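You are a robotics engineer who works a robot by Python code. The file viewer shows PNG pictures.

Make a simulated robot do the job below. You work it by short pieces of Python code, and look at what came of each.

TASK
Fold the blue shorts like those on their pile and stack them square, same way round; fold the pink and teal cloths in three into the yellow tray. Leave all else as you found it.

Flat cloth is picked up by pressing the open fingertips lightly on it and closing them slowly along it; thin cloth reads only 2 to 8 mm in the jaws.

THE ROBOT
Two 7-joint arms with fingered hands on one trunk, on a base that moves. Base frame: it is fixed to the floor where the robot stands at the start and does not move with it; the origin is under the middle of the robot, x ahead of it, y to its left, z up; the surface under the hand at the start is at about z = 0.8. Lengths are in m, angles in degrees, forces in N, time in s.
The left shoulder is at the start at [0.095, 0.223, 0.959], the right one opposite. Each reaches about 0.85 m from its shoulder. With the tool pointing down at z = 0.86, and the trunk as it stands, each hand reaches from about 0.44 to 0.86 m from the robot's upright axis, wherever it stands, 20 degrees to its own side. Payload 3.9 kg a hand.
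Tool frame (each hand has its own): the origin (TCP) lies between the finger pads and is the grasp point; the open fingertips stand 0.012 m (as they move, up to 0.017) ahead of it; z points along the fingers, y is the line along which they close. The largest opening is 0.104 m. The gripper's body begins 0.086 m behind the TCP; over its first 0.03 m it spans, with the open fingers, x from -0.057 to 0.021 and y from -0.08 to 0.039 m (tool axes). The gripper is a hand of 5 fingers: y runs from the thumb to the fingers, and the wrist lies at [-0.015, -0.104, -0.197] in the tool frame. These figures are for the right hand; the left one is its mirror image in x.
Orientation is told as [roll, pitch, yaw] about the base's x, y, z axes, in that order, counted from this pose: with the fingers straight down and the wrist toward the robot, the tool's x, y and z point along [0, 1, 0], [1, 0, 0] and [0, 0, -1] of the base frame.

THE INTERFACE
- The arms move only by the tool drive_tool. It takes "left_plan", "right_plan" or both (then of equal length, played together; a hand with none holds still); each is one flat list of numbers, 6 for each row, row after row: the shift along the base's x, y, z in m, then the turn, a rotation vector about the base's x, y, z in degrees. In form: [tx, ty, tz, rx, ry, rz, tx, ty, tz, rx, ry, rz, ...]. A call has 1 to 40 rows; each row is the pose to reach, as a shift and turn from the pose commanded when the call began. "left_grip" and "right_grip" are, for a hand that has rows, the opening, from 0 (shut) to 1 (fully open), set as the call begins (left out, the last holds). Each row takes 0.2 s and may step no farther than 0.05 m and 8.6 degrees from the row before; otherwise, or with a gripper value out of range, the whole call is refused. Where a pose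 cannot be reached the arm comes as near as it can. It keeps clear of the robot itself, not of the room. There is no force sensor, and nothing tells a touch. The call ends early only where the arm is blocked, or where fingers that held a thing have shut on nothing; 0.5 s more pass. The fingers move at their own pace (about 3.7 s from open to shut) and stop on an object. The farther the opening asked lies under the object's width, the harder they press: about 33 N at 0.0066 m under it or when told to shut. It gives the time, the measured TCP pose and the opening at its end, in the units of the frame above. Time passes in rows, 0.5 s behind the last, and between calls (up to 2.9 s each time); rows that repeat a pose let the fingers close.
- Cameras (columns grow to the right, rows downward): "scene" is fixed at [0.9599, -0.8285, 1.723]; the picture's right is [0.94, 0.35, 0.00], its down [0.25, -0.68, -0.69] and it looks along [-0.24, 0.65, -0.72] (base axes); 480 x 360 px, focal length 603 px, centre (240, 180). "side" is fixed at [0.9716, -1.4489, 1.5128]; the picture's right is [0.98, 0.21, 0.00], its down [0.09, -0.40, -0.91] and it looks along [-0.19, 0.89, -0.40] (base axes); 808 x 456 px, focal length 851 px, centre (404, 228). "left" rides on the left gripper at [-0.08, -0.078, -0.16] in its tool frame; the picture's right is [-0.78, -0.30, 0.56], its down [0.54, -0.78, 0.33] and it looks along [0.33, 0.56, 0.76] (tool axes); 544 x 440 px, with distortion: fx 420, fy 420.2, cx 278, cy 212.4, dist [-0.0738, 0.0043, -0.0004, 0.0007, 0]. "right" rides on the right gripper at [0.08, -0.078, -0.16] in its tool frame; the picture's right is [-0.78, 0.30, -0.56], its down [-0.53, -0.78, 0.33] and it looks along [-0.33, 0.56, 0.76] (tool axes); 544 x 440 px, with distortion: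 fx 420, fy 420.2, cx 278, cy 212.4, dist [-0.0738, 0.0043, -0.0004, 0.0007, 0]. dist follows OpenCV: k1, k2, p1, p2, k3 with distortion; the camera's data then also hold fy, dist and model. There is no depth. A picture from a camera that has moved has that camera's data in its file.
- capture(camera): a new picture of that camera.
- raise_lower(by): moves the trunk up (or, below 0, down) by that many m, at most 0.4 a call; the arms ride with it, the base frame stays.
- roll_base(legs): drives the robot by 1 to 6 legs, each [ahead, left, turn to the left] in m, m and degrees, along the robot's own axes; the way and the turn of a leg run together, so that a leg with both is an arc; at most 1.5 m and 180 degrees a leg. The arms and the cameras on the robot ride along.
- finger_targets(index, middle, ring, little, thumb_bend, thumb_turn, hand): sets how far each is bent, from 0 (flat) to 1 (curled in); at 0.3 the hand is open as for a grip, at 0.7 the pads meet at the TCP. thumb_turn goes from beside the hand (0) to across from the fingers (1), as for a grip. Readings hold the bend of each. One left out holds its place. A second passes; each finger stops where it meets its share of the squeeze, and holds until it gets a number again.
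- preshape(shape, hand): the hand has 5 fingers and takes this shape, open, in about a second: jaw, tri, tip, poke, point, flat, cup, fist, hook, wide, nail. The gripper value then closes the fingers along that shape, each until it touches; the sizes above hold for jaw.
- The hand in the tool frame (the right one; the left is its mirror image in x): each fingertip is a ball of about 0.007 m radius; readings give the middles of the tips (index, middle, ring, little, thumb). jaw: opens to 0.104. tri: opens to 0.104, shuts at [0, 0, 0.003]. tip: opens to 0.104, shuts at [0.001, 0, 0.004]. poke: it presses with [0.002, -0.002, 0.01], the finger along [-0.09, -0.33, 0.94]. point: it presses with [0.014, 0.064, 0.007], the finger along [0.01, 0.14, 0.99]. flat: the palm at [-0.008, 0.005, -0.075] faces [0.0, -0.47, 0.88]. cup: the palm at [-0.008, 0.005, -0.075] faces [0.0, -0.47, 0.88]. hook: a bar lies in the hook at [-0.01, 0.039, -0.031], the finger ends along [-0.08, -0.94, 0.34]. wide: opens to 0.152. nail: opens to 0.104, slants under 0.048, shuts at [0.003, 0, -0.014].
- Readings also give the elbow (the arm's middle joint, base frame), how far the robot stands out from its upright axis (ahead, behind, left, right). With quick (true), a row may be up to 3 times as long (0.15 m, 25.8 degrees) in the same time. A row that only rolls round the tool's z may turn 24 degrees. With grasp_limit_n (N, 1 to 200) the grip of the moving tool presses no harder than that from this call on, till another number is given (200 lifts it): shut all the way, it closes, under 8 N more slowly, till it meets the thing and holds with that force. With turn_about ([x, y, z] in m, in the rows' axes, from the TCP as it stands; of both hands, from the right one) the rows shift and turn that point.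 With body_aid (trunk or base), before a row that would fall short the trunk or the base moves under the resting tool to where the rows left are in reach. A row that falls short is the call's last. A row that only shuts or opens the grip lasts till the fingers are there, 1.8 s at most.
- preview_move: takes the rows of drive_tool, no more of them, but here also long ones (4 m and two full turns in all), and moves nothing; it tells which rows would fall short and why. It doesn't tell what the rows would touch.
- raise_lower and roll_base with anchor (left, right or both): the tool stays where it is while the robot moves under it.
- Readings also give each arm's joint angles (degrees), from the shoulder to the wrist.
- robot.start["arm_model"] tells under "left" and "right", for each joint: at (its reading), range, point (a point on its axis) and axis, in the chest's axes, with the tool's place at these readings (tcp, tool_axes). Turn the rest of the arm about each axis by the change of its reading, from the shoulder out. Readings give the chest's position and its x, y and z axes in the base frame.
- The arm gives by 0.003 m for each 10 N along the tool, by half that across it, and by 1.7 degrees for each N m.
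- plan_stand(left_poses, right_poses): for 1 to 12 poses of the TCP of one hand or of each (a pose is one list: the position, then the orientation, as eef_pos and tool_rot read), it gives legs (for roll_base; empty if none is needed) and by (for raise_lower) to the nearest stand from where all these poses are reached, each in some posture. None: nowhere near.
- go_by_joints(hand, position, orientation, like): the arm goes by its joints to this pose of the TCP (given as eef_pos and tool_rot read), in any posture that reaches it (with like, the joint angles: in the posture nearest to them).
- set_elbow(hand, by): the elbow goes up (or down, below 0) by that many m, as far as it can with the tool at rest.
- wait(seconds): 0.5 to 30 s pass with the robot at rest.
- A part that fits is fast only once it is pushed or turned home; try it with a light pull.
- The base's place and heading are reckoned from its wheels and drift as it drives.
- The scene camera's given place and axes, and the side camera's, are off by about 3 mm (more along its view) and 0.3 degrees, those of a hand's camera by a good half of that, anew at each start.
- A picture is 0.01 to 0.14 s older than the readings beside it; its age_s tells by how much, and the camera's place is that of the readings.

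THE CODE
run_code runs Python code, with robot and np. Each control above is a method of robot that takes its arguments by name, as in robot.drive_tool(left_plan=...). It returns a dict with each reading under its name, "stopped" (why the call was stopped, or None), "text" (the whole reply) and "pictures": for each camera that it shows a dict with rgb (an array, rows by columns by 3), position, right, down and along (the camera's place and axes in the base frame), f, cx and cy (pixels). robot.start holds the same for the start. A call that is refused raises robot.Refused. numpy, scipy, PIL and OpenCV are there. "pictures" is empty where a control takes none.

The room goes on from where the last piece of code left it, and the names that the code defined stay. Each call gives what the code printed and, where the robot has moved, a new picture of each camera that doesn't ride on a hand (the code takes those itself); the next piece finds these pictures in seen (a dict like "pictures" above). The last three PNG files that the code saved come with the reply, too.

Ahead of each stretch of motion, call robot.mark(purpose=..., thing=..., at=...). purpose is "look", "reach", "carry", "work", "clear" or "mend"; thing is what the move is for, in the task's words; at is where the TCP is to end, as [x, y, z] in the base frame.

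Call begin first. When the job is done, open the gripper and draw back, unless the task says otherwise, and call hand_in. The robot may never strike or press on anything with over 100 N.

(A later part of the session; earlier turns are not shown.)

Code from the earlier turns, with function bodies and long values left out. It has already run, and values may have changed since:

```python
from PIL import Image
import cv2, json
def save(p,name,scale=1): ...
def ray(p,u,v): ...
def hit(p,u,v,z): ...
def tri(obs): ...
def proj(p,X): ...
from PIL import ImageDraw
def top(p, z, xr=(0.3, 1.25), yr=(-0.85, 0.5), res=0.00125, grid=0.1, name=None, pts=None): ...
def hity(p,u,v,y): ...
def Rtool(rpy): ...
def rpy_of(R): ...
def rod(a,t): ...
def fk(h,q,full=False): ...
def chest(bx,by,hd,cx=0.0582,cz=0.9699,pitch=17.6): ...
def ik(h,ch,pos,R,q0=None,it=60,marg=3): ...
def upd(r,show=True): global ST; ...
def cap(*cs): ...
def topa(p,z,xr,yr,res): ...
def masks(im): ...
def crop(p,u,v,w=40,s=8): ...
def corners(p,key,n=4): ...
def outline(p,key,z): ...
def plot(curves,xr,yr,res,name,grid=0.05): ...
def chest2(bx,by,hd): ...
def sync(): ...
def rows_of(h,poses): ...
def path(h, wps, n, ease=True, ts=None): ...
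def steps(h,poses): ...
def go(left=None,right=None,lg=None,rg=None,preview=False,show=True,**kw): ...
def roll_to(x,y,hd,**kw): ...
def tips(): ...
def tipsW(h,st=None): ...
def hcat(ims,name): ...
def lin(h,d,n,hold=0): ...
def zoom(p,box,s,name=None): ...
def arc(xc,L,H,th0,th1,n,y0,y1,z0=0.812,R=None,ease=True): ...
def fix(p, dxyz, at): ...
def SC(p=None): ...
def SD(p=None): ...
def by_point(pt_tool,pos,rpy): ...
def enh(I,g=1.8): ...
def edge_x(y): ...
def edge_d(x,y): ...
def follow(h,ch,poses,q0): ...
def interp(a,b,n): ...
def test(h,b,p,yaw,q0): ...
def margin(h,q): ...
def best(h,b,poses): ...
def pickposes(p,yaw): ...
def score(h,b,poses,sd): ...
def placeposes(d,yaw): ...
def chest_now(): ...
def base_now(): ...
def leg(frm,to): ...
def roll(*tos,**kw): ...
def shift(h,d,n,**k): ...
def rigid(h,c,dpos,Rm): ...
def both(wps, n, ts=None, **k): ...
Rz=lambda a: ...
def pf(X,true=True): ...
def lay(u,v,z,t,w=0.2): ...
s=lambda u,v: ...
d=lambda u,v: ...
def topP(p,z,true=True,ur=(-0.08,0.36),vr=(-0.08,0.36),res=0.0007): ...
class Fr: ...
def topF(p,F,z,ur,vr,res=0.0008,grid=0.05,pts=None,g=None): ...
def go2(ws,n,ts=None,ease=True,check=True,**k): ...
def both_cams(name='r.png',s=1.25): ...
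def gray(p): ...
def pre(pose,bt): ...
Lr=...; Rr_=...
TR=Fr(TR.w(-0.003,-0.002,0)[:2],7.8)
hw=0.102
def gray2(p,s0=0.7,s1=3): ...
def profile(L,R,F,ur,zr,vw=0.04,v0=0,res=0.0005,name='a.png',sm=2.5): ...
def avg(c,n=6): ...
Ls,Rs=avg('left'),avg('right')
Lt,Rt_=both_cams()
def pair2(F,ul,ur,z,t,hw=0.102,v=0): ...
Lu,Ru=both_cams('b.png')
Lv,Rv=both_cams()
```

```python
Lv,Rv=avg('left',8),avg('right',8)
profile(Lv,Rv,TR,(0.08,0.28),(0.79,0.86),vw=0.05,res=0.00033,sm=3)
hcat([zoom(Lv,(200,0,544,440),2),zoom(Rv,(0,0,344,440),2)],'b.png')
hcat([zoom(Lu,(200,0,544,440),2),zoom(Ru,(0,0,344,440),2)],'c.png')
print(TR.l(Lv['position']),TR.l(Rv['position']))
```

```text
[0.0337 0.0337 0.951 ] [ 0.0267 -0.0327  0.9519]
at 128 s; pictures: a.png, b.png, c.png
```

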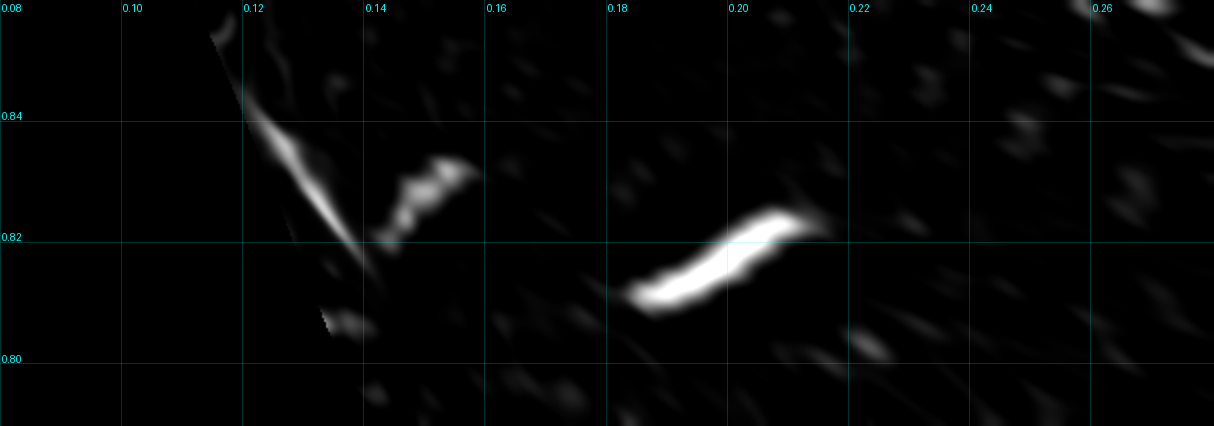

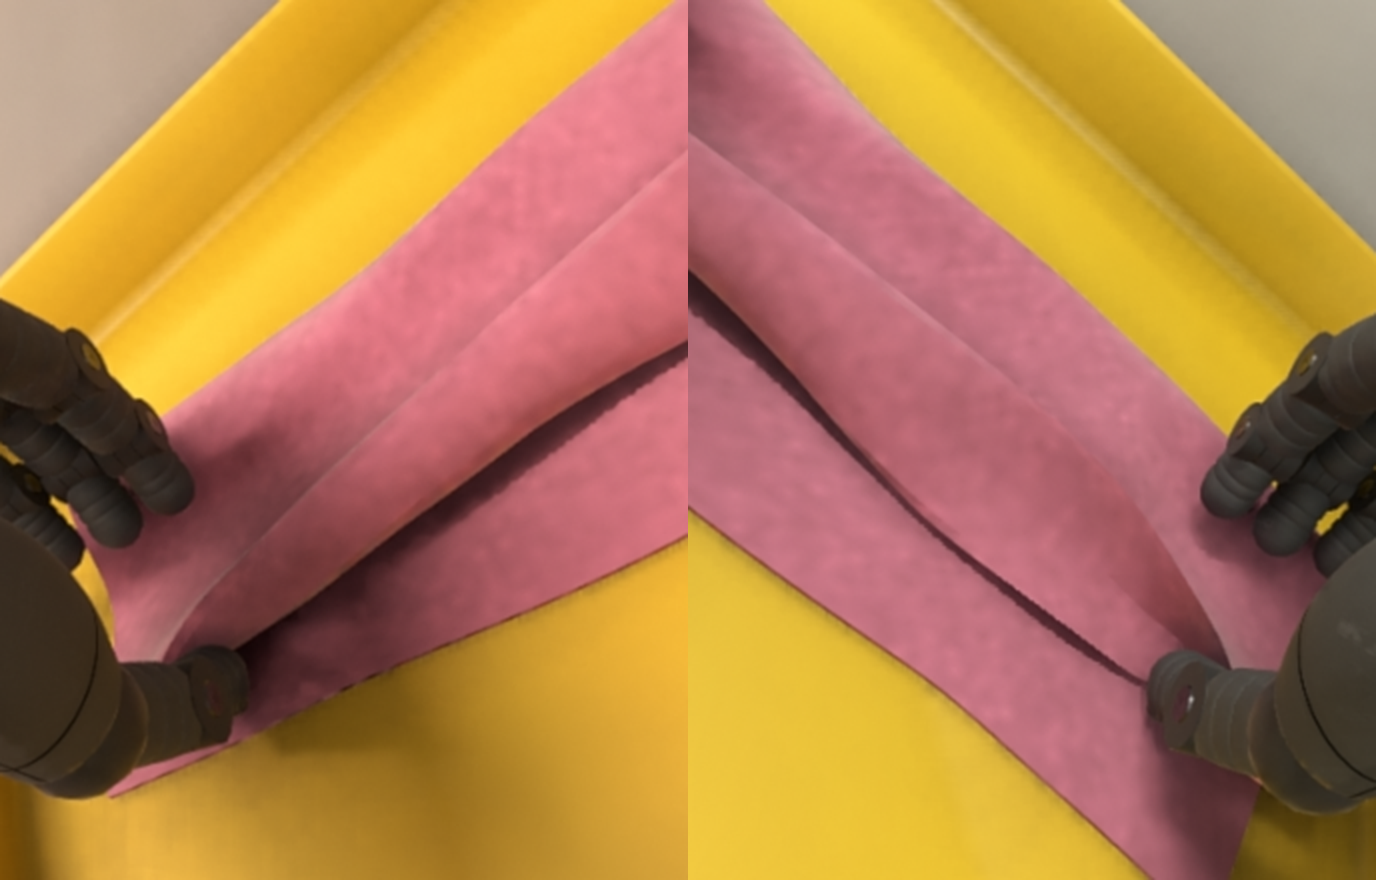

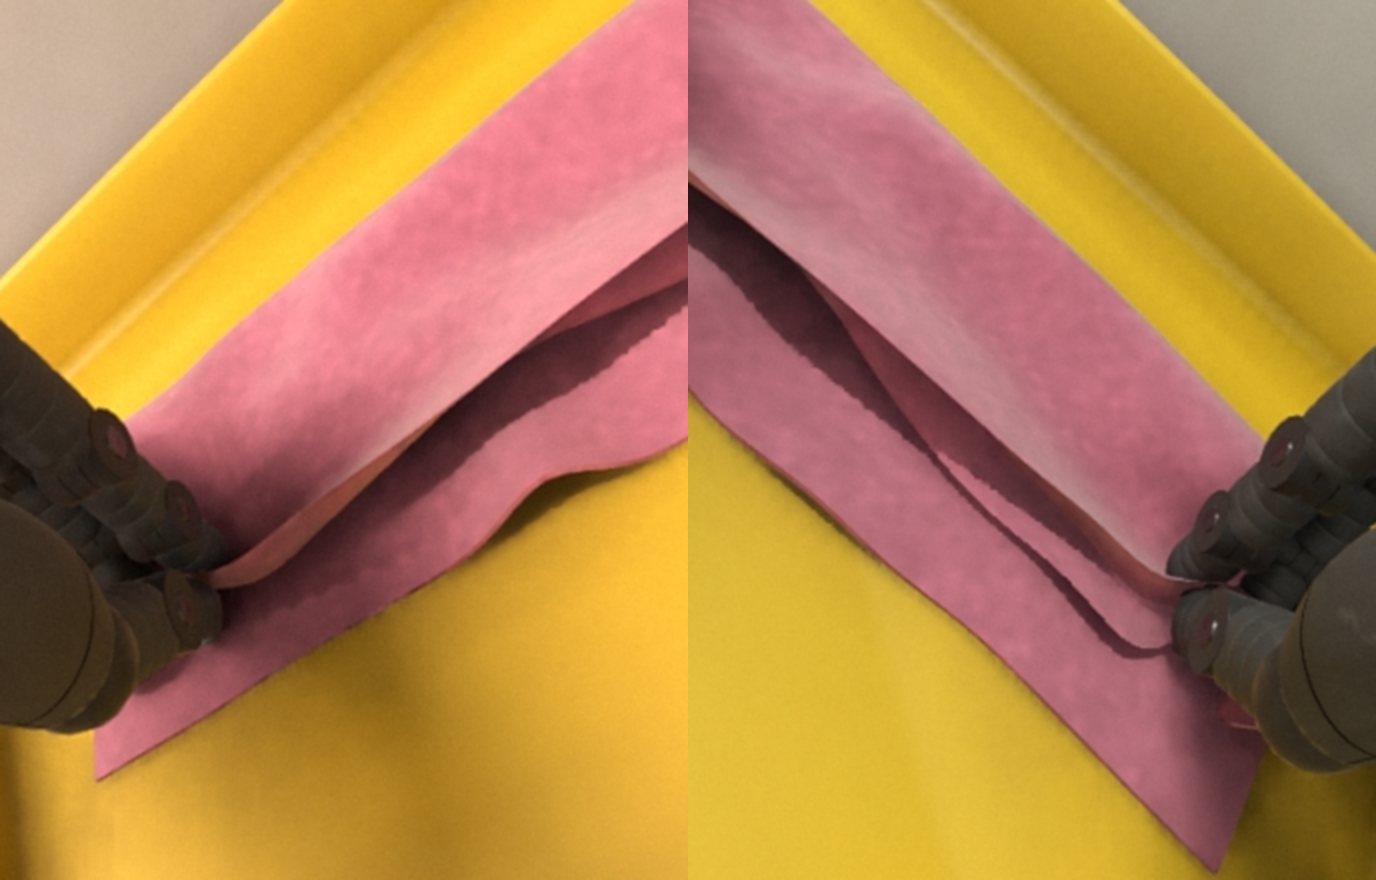

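```python
robot.mark(purpose='mend',thing='pink cloth',at=list(TR.w(0.15,-0.1,0.82).round(3)))
w=pair2(TR,0.156,0.150,0.8225,12)
lp=path('left',[w[0]],4); rp=path('right',[w[1]],4)
r=go(lp+[lp[-1]]*3,rp+[rp[-1]]*3,lg=0,rg=0); tips()
Lw,Rw=avg('left',6),avg('right',6)
hcat([zoom(Lw,(200,0,544,440),2),zoom(Rw,(0,0,344,440),2)],'b.png')
profile(Lw,Rw,TR,(0.08,0.28),(0.79,0.86),vw=0.05,res=0.00033,sm=3)
```

```text
t 130.0 stopped None
  left [1.009, -0.7933, 0.8224] [1.8, -11.8, -0.5] op 0.0 q [80.8, 14.7, -93.7, 70.8, 31.9, -57.8, 73.2] el [0.679, -0.55, 1.057]
  right [1.031, -0.9961, 0.8228] [-1.9, -11.8, 16.1] op 0.0 q [82.1, 34.4, -94.9, 74.3, 45.8, -37.3, 49.2] el [0.6669, -1.23, 1.072]
  base [0.3474, -0.8523, 2.3] chest [0.3402, -0.8517, 1.1349] pitch 4.3 trunk [-0.25, 0.142] out [0.72, 0.39, 0.36, 0.46]
left [[-0.0073, 0.0056, 0.0057], [0.011, 0.0045, 0.006], [0.0279, 0.0, -0.0008], [0.0003, -0.0106, 0.005]] [0.67, 0.7, 0.72, 0.72, 0.7, 1.0]
right [[0.0074, 0.0035, 0.0043], [-0.0123, 0.0009, 0.004], [-0.0284, -0.0007, 0.0015], [-0.0001, -0.0081, 0.0037]] [0.69, 0.71, 0.72, 0.72, 0.7, 1.0]
at 130 s; pictures: scene, side, b.png, a.png
```

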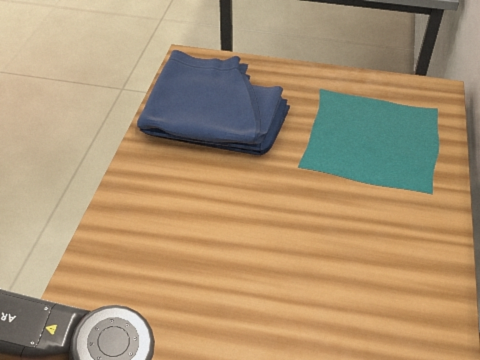

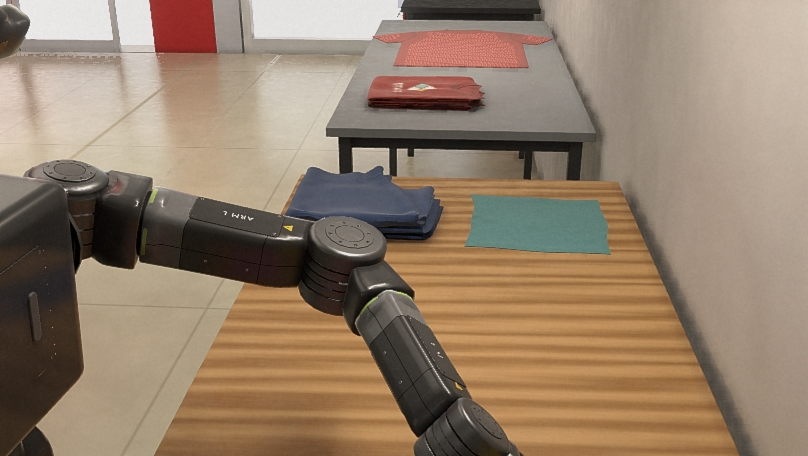

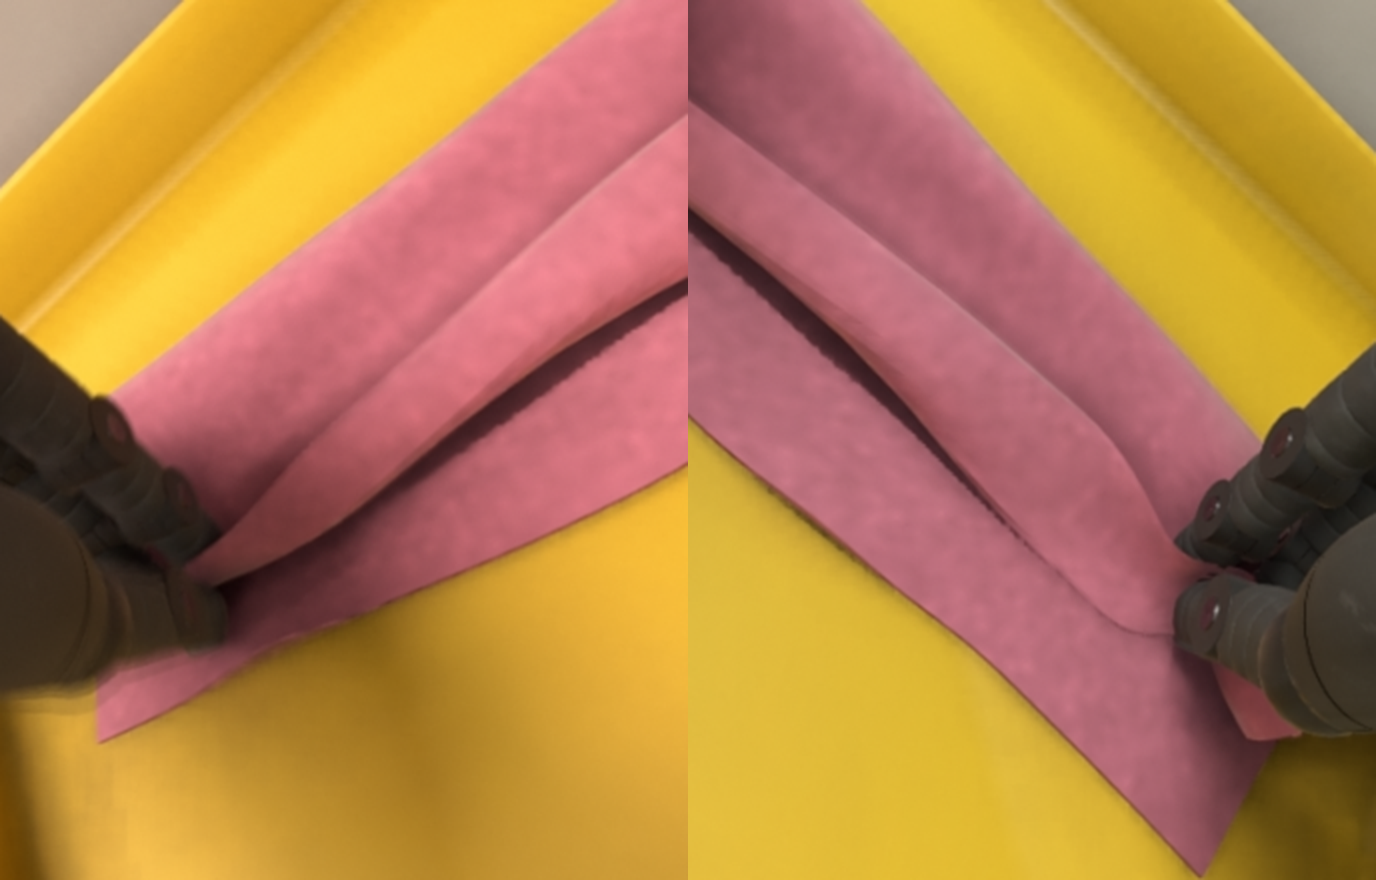

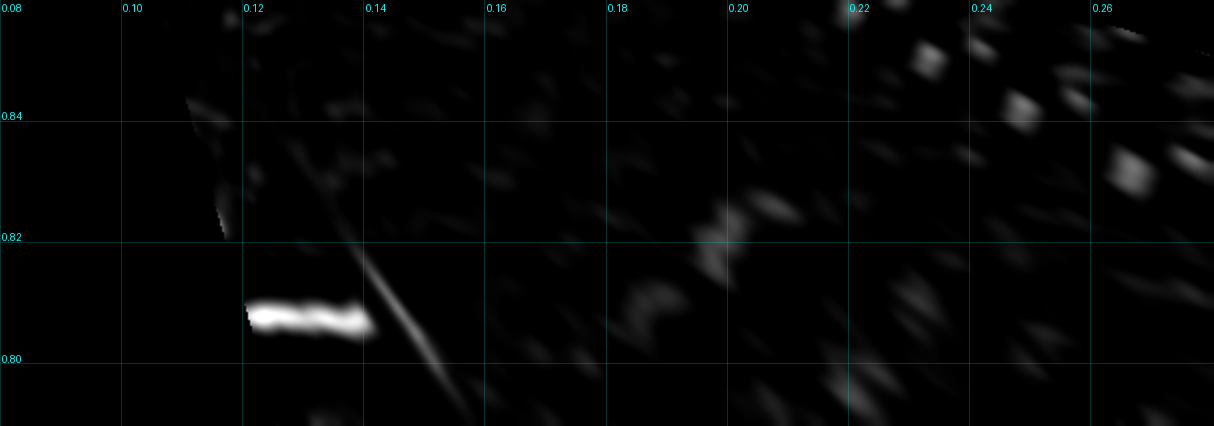

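```python
r=go2([TR.pair(0.195,0,0.885,14,hw),TR.pair(0.235,0,0.912,17,hw),TR.pair(0.262,0,0.908,20,hw),TR.pair(0.232,0,0.892,18,hw),TR.pair(0.204,0,0.872,15,hw)],18,ts=[0.3,0.5,0.65,0.82,1])
Lx,Rx=avg('left',6),avg('right',6)
hcat([Image.fromarray(p['rgb']).resize((680,550),Image.LANCZOS) for p in (Lx,Rx)],'r.png')
profile(Lx,Rx,TR,(0.12,0.32),(0.79,0.9),vw=0.05,res=0.00033,sm=3,name='b.png')
hcat([topF(p,TR,0.806,(0.08,0.33),(-0.22,0.22),res=0.0007,grid=0.02) for p in (Lx,Rx)],'a.png')
```

```text
t 134.7 stopped None
  left [1.0571, -0.7875, 0.8716] [2.0, -14.6, -0.6] op 0.0 q [85.4, 11.5, -92.4, 61.1, 36.7, -53.8, 66.3] el [0.6879, -0.568, 1.081]
  right [1.0847, -0.989, 0.8716] [-2.4, -15.1, 16.1] op 0.0 q [86.7, 28.3, -94.3, 62.2, 54.8, -34.5, 39.7] el [0.686, -1.199, 1.091]
  base [0.3473, -0.8523, 2.3] chest [0.3409, -0.8517, 1.1342] pitch 4.4 trunk [-0.25, 0.142] out [0.77, 0.39, 0.34, 0.43]
at 135 s; pictures: scene, side, r.png, b.png, a.png
```

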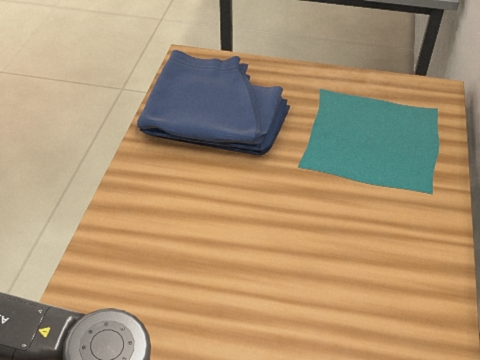

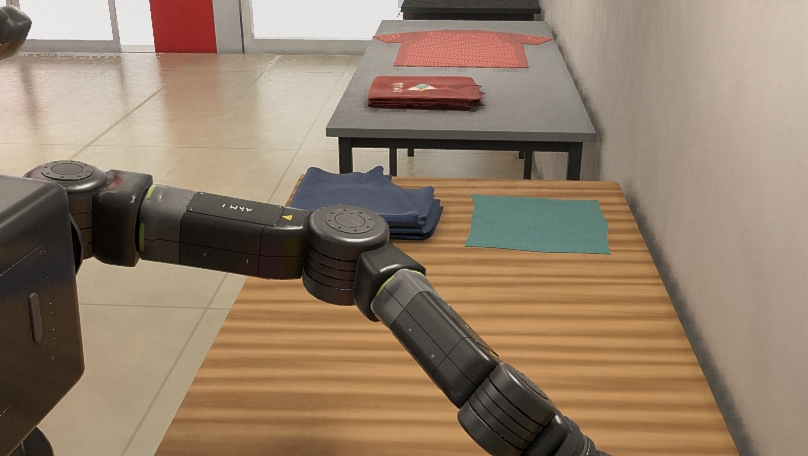

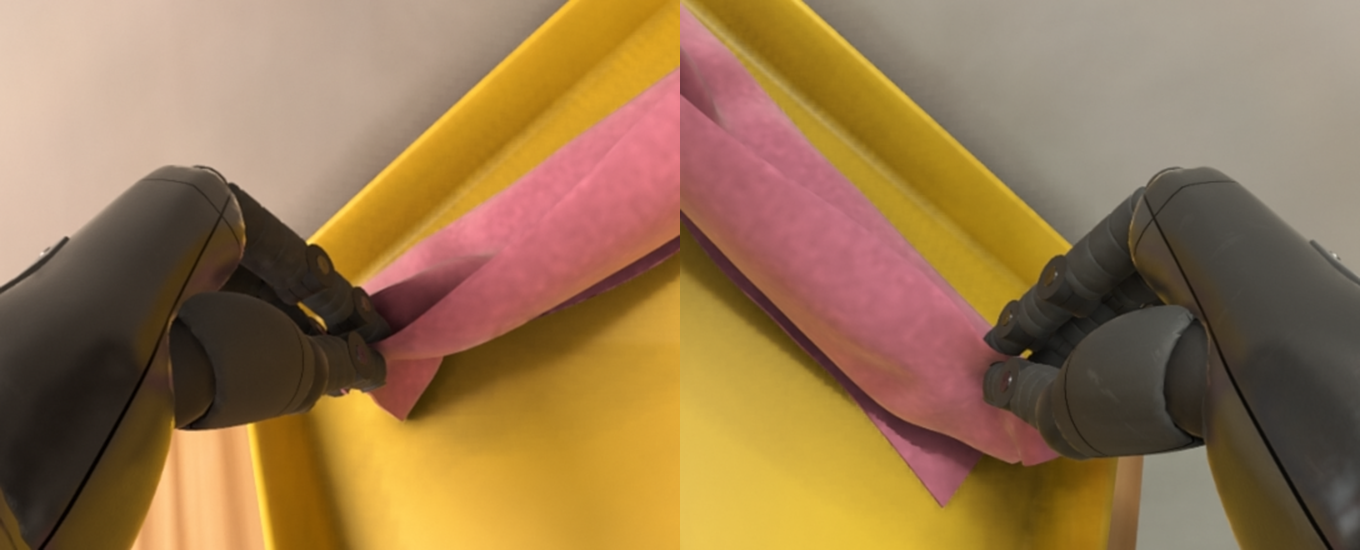

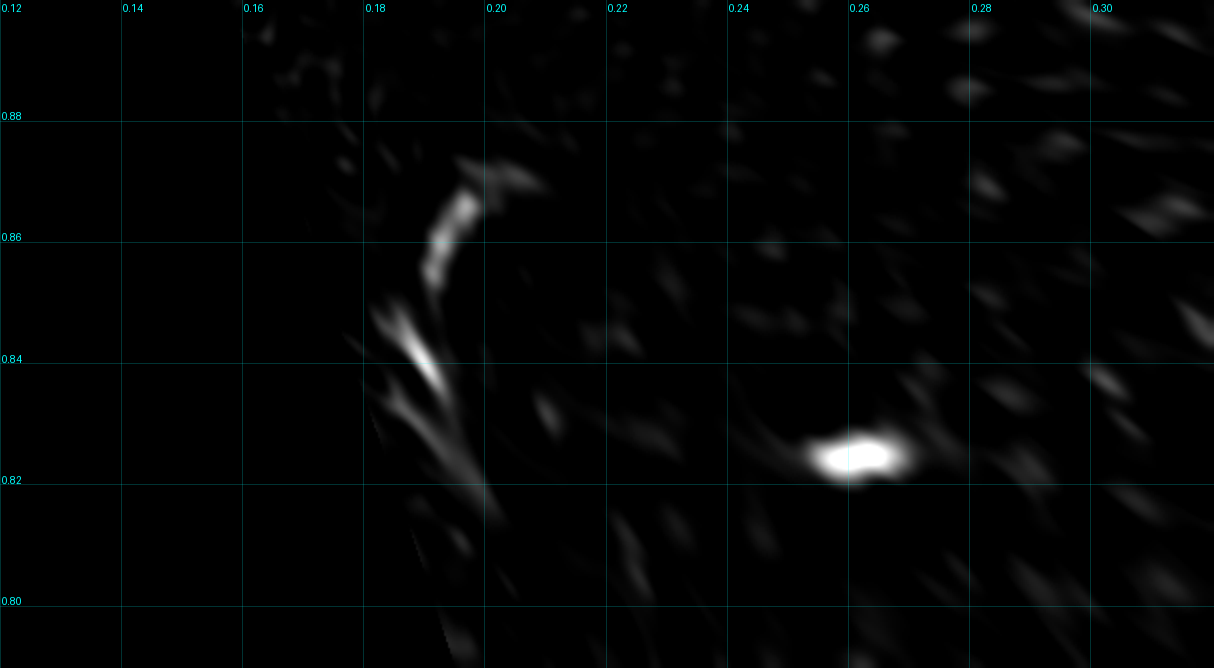

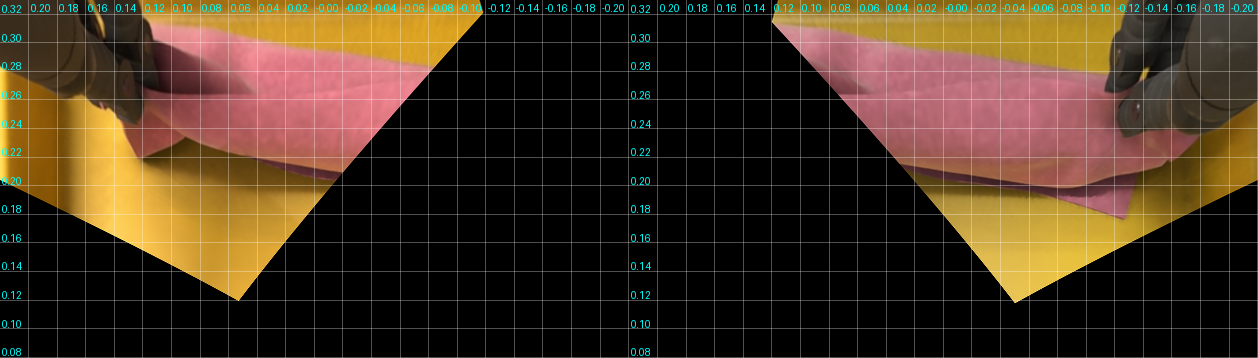

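```python
tips()
hcat([zoom(Lx,(220,130,480,380),3).resize((690,663)),zoom(Rx,(100,170,360,420),3).resize((690,663))],'a.png')
a=Image.fromarray(Lx['rgb']).resize((1088,880),Image.LANCZOS); a.save('b.png')
a=Image.fromarray(Rx['rgb']).resize((1088,880),Image.LANCZOS); a.save('c.png')
```

```text
left [[-0.0087, 0.0075, 0.0065], [0.0118, -0.0008, 0.0042], [0.0279, 0.0, -0.0008], [-0.001, -0.0018, 0.0038]] [0.65, 0.71, 0.72, 0.72, 0.7, 1.0]
right [[0.0074, 0.0035, 0.0043], [-0.011, 0.0008, 0.0035], [-0.0284, -0.0007, 0.0015], [0.0002, -0.0073, 0.0024]] [0.69, 0.71, 0.72, 0.72, 0.7, 1.0]
at 135 s; pictures: a.png, b.png, c.png
```

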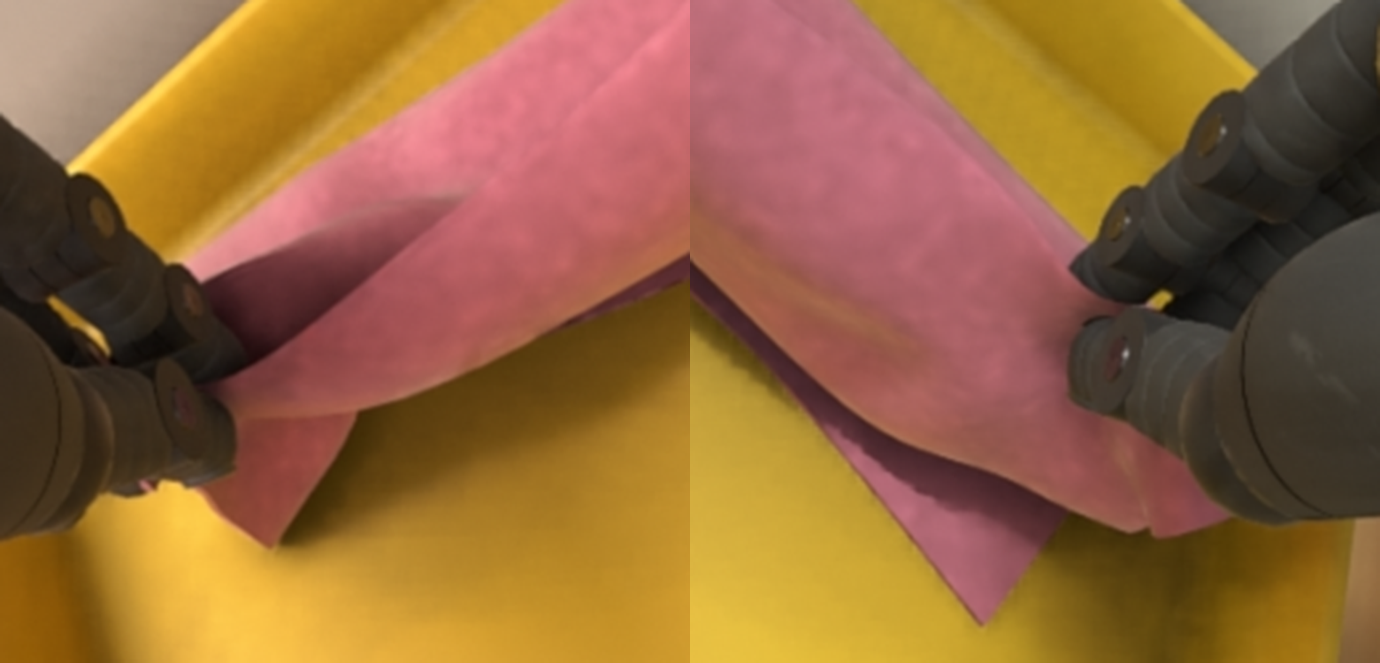

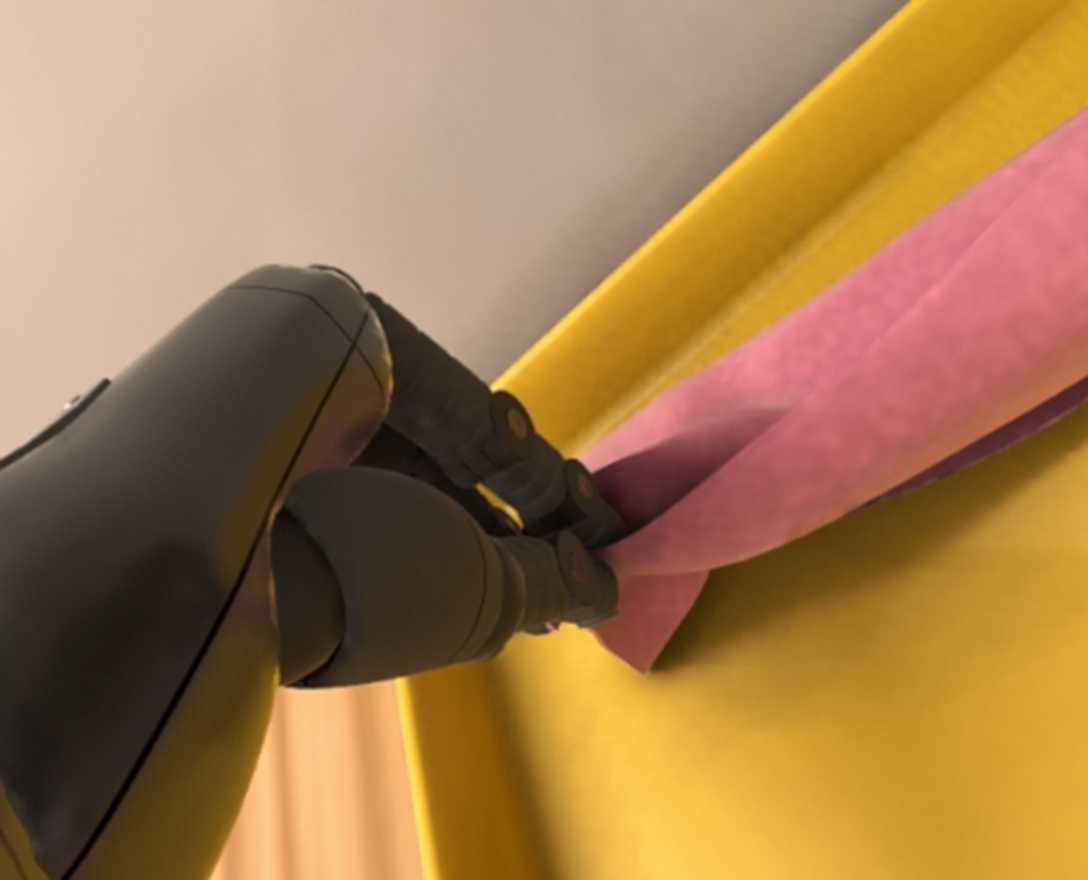

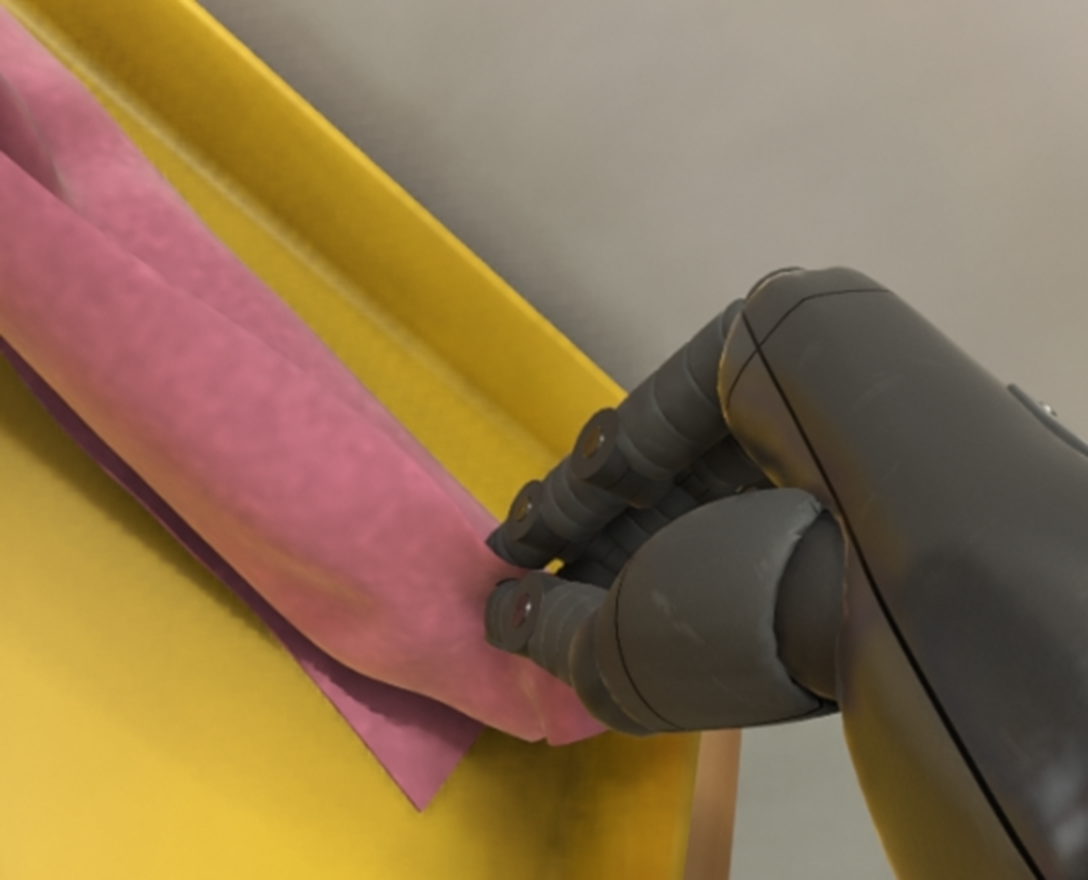

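```python
r=go2([TR.pair(0.195,0,0.95,12,hw),TR.pair(0.11,0,1.02,8,hw)],11)
Ly,Ry=avg('left',4),avg('right',4)
hcat([Image.fromarray(p['rgb']).resize((680,550),Image.LANCZOS) for p in (Ly,Ry)],'r.png')
tips()
```

```text
t 137.8 stopped None
  left [0.9649, -0.7994, 1.0196] [1.3, -7.9, -0.3] op 0.0 q [99.8, 18.8, -85.3, 84.2, 53.7, -77.6, 65.0] el [0.68, -0.528, 1.165]
  right [0.9916, -1.0027, 1.0189] [-1.0, -8.0, 15.8] op 0.0 q [103.6, 40.8, -91.6, 86.9, 69.0, -58.3, 39.4] el [0.651, -1.261, 1.174]
  base [0.3473, -0.8523, 2.3] chest [0.3406, -0.8518, 1.1343] pitch 4.4 trunk [-0.25, 0.142] out [0.68, 0.39, 0.38, 0.49]
left [[-0.0087, 0.0075, 0.0065], [0.0118, -0.0008, 0.0042], [0.0279, 0.0, -0.0008], [-0.001, -0.0018, 0.0038]] [0.65, 0.72, 0.72, 0.72, 0.7, 1.0]
right [[0.0074, 0.0035, 0.0043], [-0.011, 0.0008, 0.0035], [-0.0284, -0.0007, 0.0015], [0.0002, -0.0073, 0.0024]] [0.69, 0.71, 0.72, 0.72, 0.7, 1.0]
at 138 s; pictures: scene, side, r.png
```

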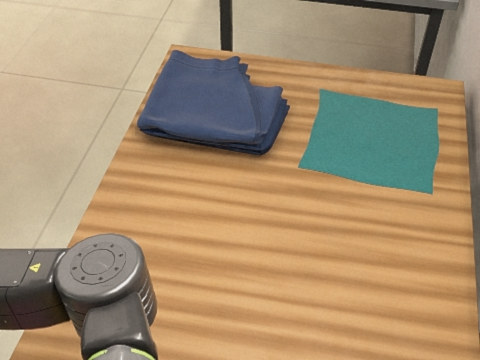

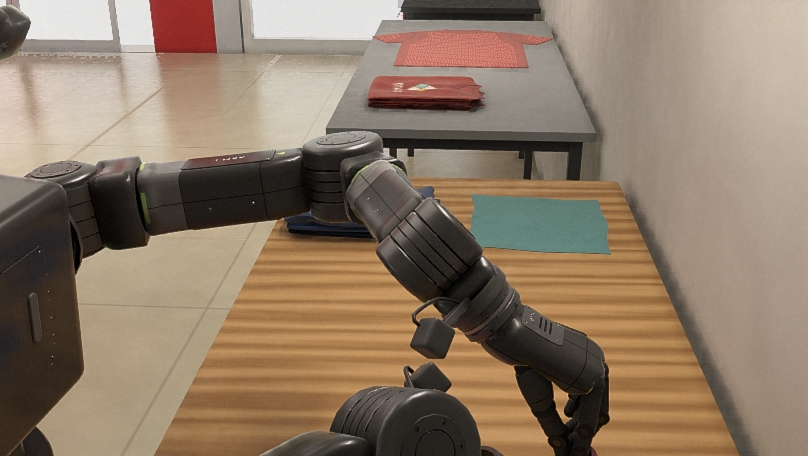

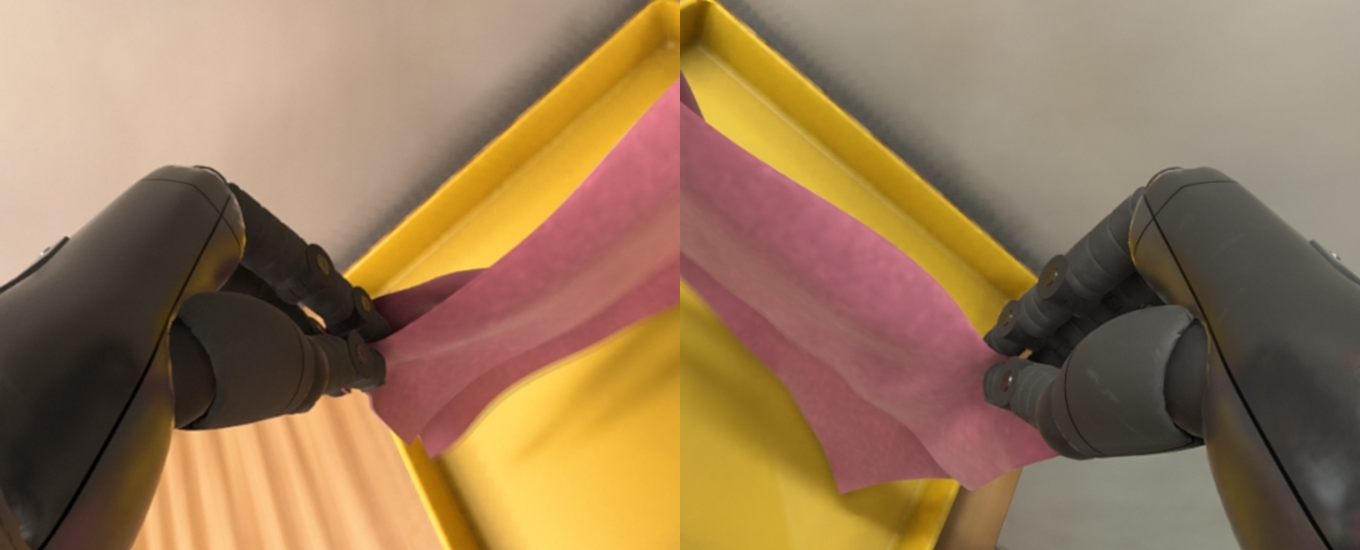

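```python
r=go2([pair2(TR,0.088,0.092,0.978,4),pair2(TR,0.112,0.135,0.945,4),pair2(TR,0.135,0.165,0.912,4)],11)
Lz,Rz_=avg('left',4),avg('right',4)
hcat([Image.fromarray(p['rgb']).resize((680,550),Image.LANCZOS) for p in (Lz,Rz_)],'r.png')
hcat([topF(p,TR,0.806,(0.0,0.33),(-0.22,0.22),res=0.0007,grid=0.02) for p in (Lz,Rz_)],'a.png')
```

```text
t 141.9 stopped None
  left [0.9887, -0.796, 0.9117] [0.6, -4.1, -0.2] op 0.0 q [90.1, 16.5, -88.9, 75.4, 49.5, -68.2, 64.0] el [0.684, -0.54, 1.11]
  right [1.0464, -0.9944, 0.9119] [-0.7, -4.0, 15.8] op 0.0 q [93.0, 30.4, -93.5, 66.5, 70.4, -49.0, 30.5] el [0.684, -1.209, 1.125]
  base [0.3473, -0.8523, 2.3] chest [0.3407, -0.8516, 1.1349] pitch 4.3 trunk [-0.25, 0.142] out [0.74, 0.39, 0.36, 0.44]
at 142 s; pictures: scene, side, r.png, a.png
```

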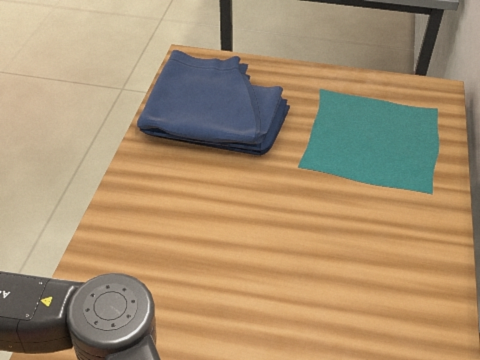

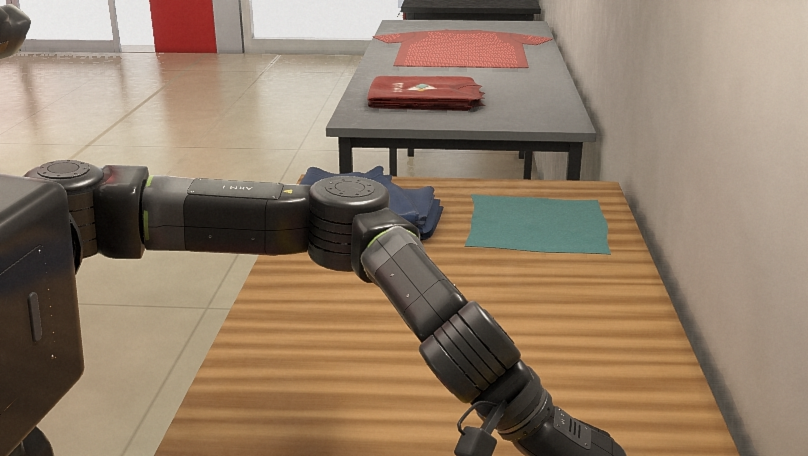

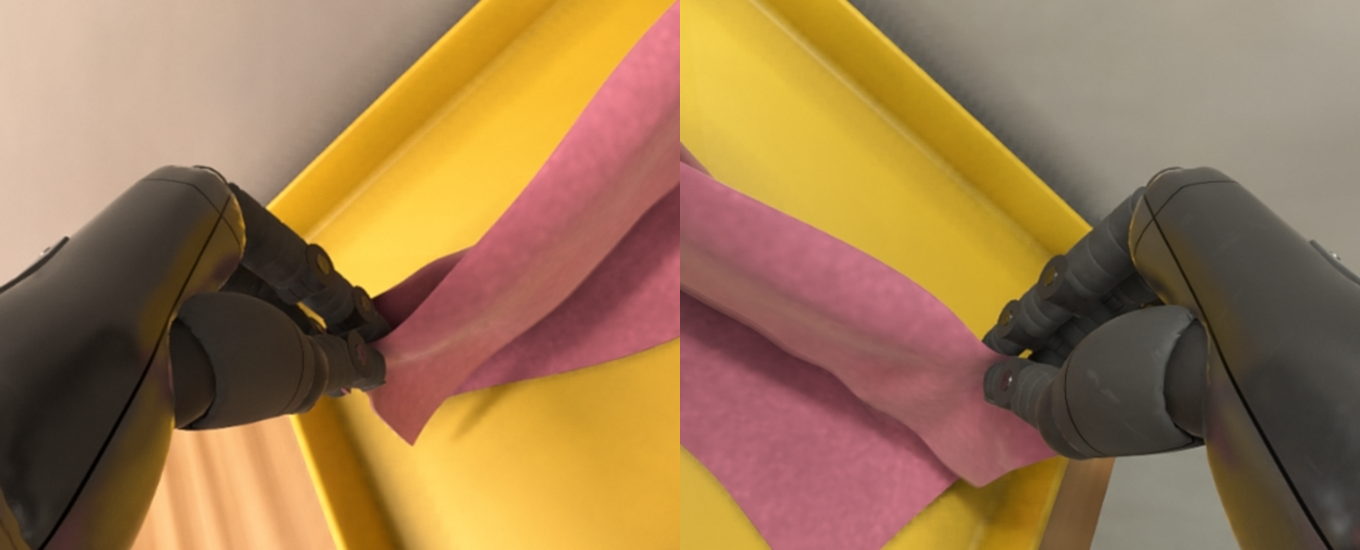

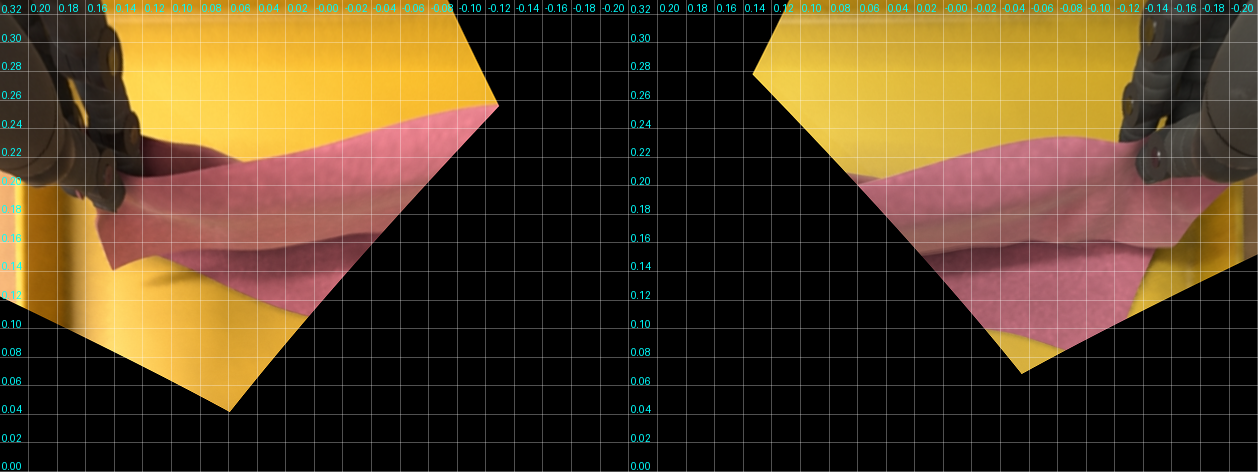

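```python
r=go2([pair2(TR,0.165,0.215,0.868,8,hw=0.099),pair2(TR,0.195,0.25,0.828,14,hw=0.098)],9)
r=go2([pair2(TR,0.205,0.255,0.832,16,hw=0.098)],8,ease=False,lg=0.4,rg=0.4)
La_,Ra_=both_cams('b.png')
r=go2([pair2(TR,0.205,0.25,0.885,14,hw=0.1),pair2(TR,0.11,0.11,0.94,0,hw=0.102)],10)
Lb_,Rb_=avg('left',4),avg('right',4)
hcat([Image.fromarray(p['rgb']).resize((680,550),Image.LANCZOS) for p in (Lb_,Rb_)],'r.png')
hcat([topF(p,TR,0.808,(0.0,0.35),(-0.22,0.22),res=0.0007,grid=0.02) for p in (Lb_,Rb_)],'a.png')
```

```text
t 145.4 stopped None
  left [1.0488, -0.7928, 0.8288] [1.8, -14.1, -0.4] op 0.0 q [81.5, 10.3, -93.6, 59.5, 32.9, -51.8, 69.6] el [0.685, -0.575, 1.059]
  right [1.1308, -0.9786, 0.8278] [-2.1, -13.8, 16.2] op 0.0 q [81.2, 12.9, -88.4, 30.9, 73.5, -28.0, 11.3] el [0.704, -1.113, 1.06]
  base [0.3473, -0.8523, 2.3] chest [0.3407, -0.8513, 1.1344] pitch 4.4 trunk [-0.25, 0.142] out [0.82, 0.39, 0.33, 0.34]
t 148.3 stopped None
  left [1.0589, -0.7904, 0.832] [2.2, -15.8, -0.5] op 0.042 q [81.4, 9.7, -93.4, 57.7, 31.2, -50.5, 69.8] el [0.685, -0.579, 1.059]
  right [1.1348, -0.9788, 0.8317] [-2.3, -15.9, 16.3] op 0.043 q [81.2, 13.7, -88.9, 32.6, 71.0, -26.0, 14.1] el [0.703, -1.118, 1.059]
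  base [0.3473, -0.8523, 2.3] chest [0.3412, -0.8514, 1.1343] pitch 4.4 trunk [-0.25, 0.142] out [0.84, 0.39, 0.33, 0.34]
t 150.7 stopped None
  left [0.9643, -0.7992, 0.94] [-0.1, -0.3, -0.1] op 0.042 q [93.1, 17.6, -87.3, 78.9, 55.7, -73.4, 63.3] el [0.683, -0.534, 1.128]
  right [0.9907, -1.0024, 0.9405] [-0.1, -0.3, 15.6] op 0.043 q [97.1, 37.6, -93.5, 81.0, 71.3, -57.0, 36.4] el [0.664, -1.246, 1.146]
  base [0.3473, -0.8523, 2.3] chest [0.3401, -0.8519, 1.1351] pitch 4.3 trunk [-0.25, 0.142] out [0.7, 0.39, 0.37, 0.48]
at 151 s; pictures: scene, side, b.png, r.png, a.png
```

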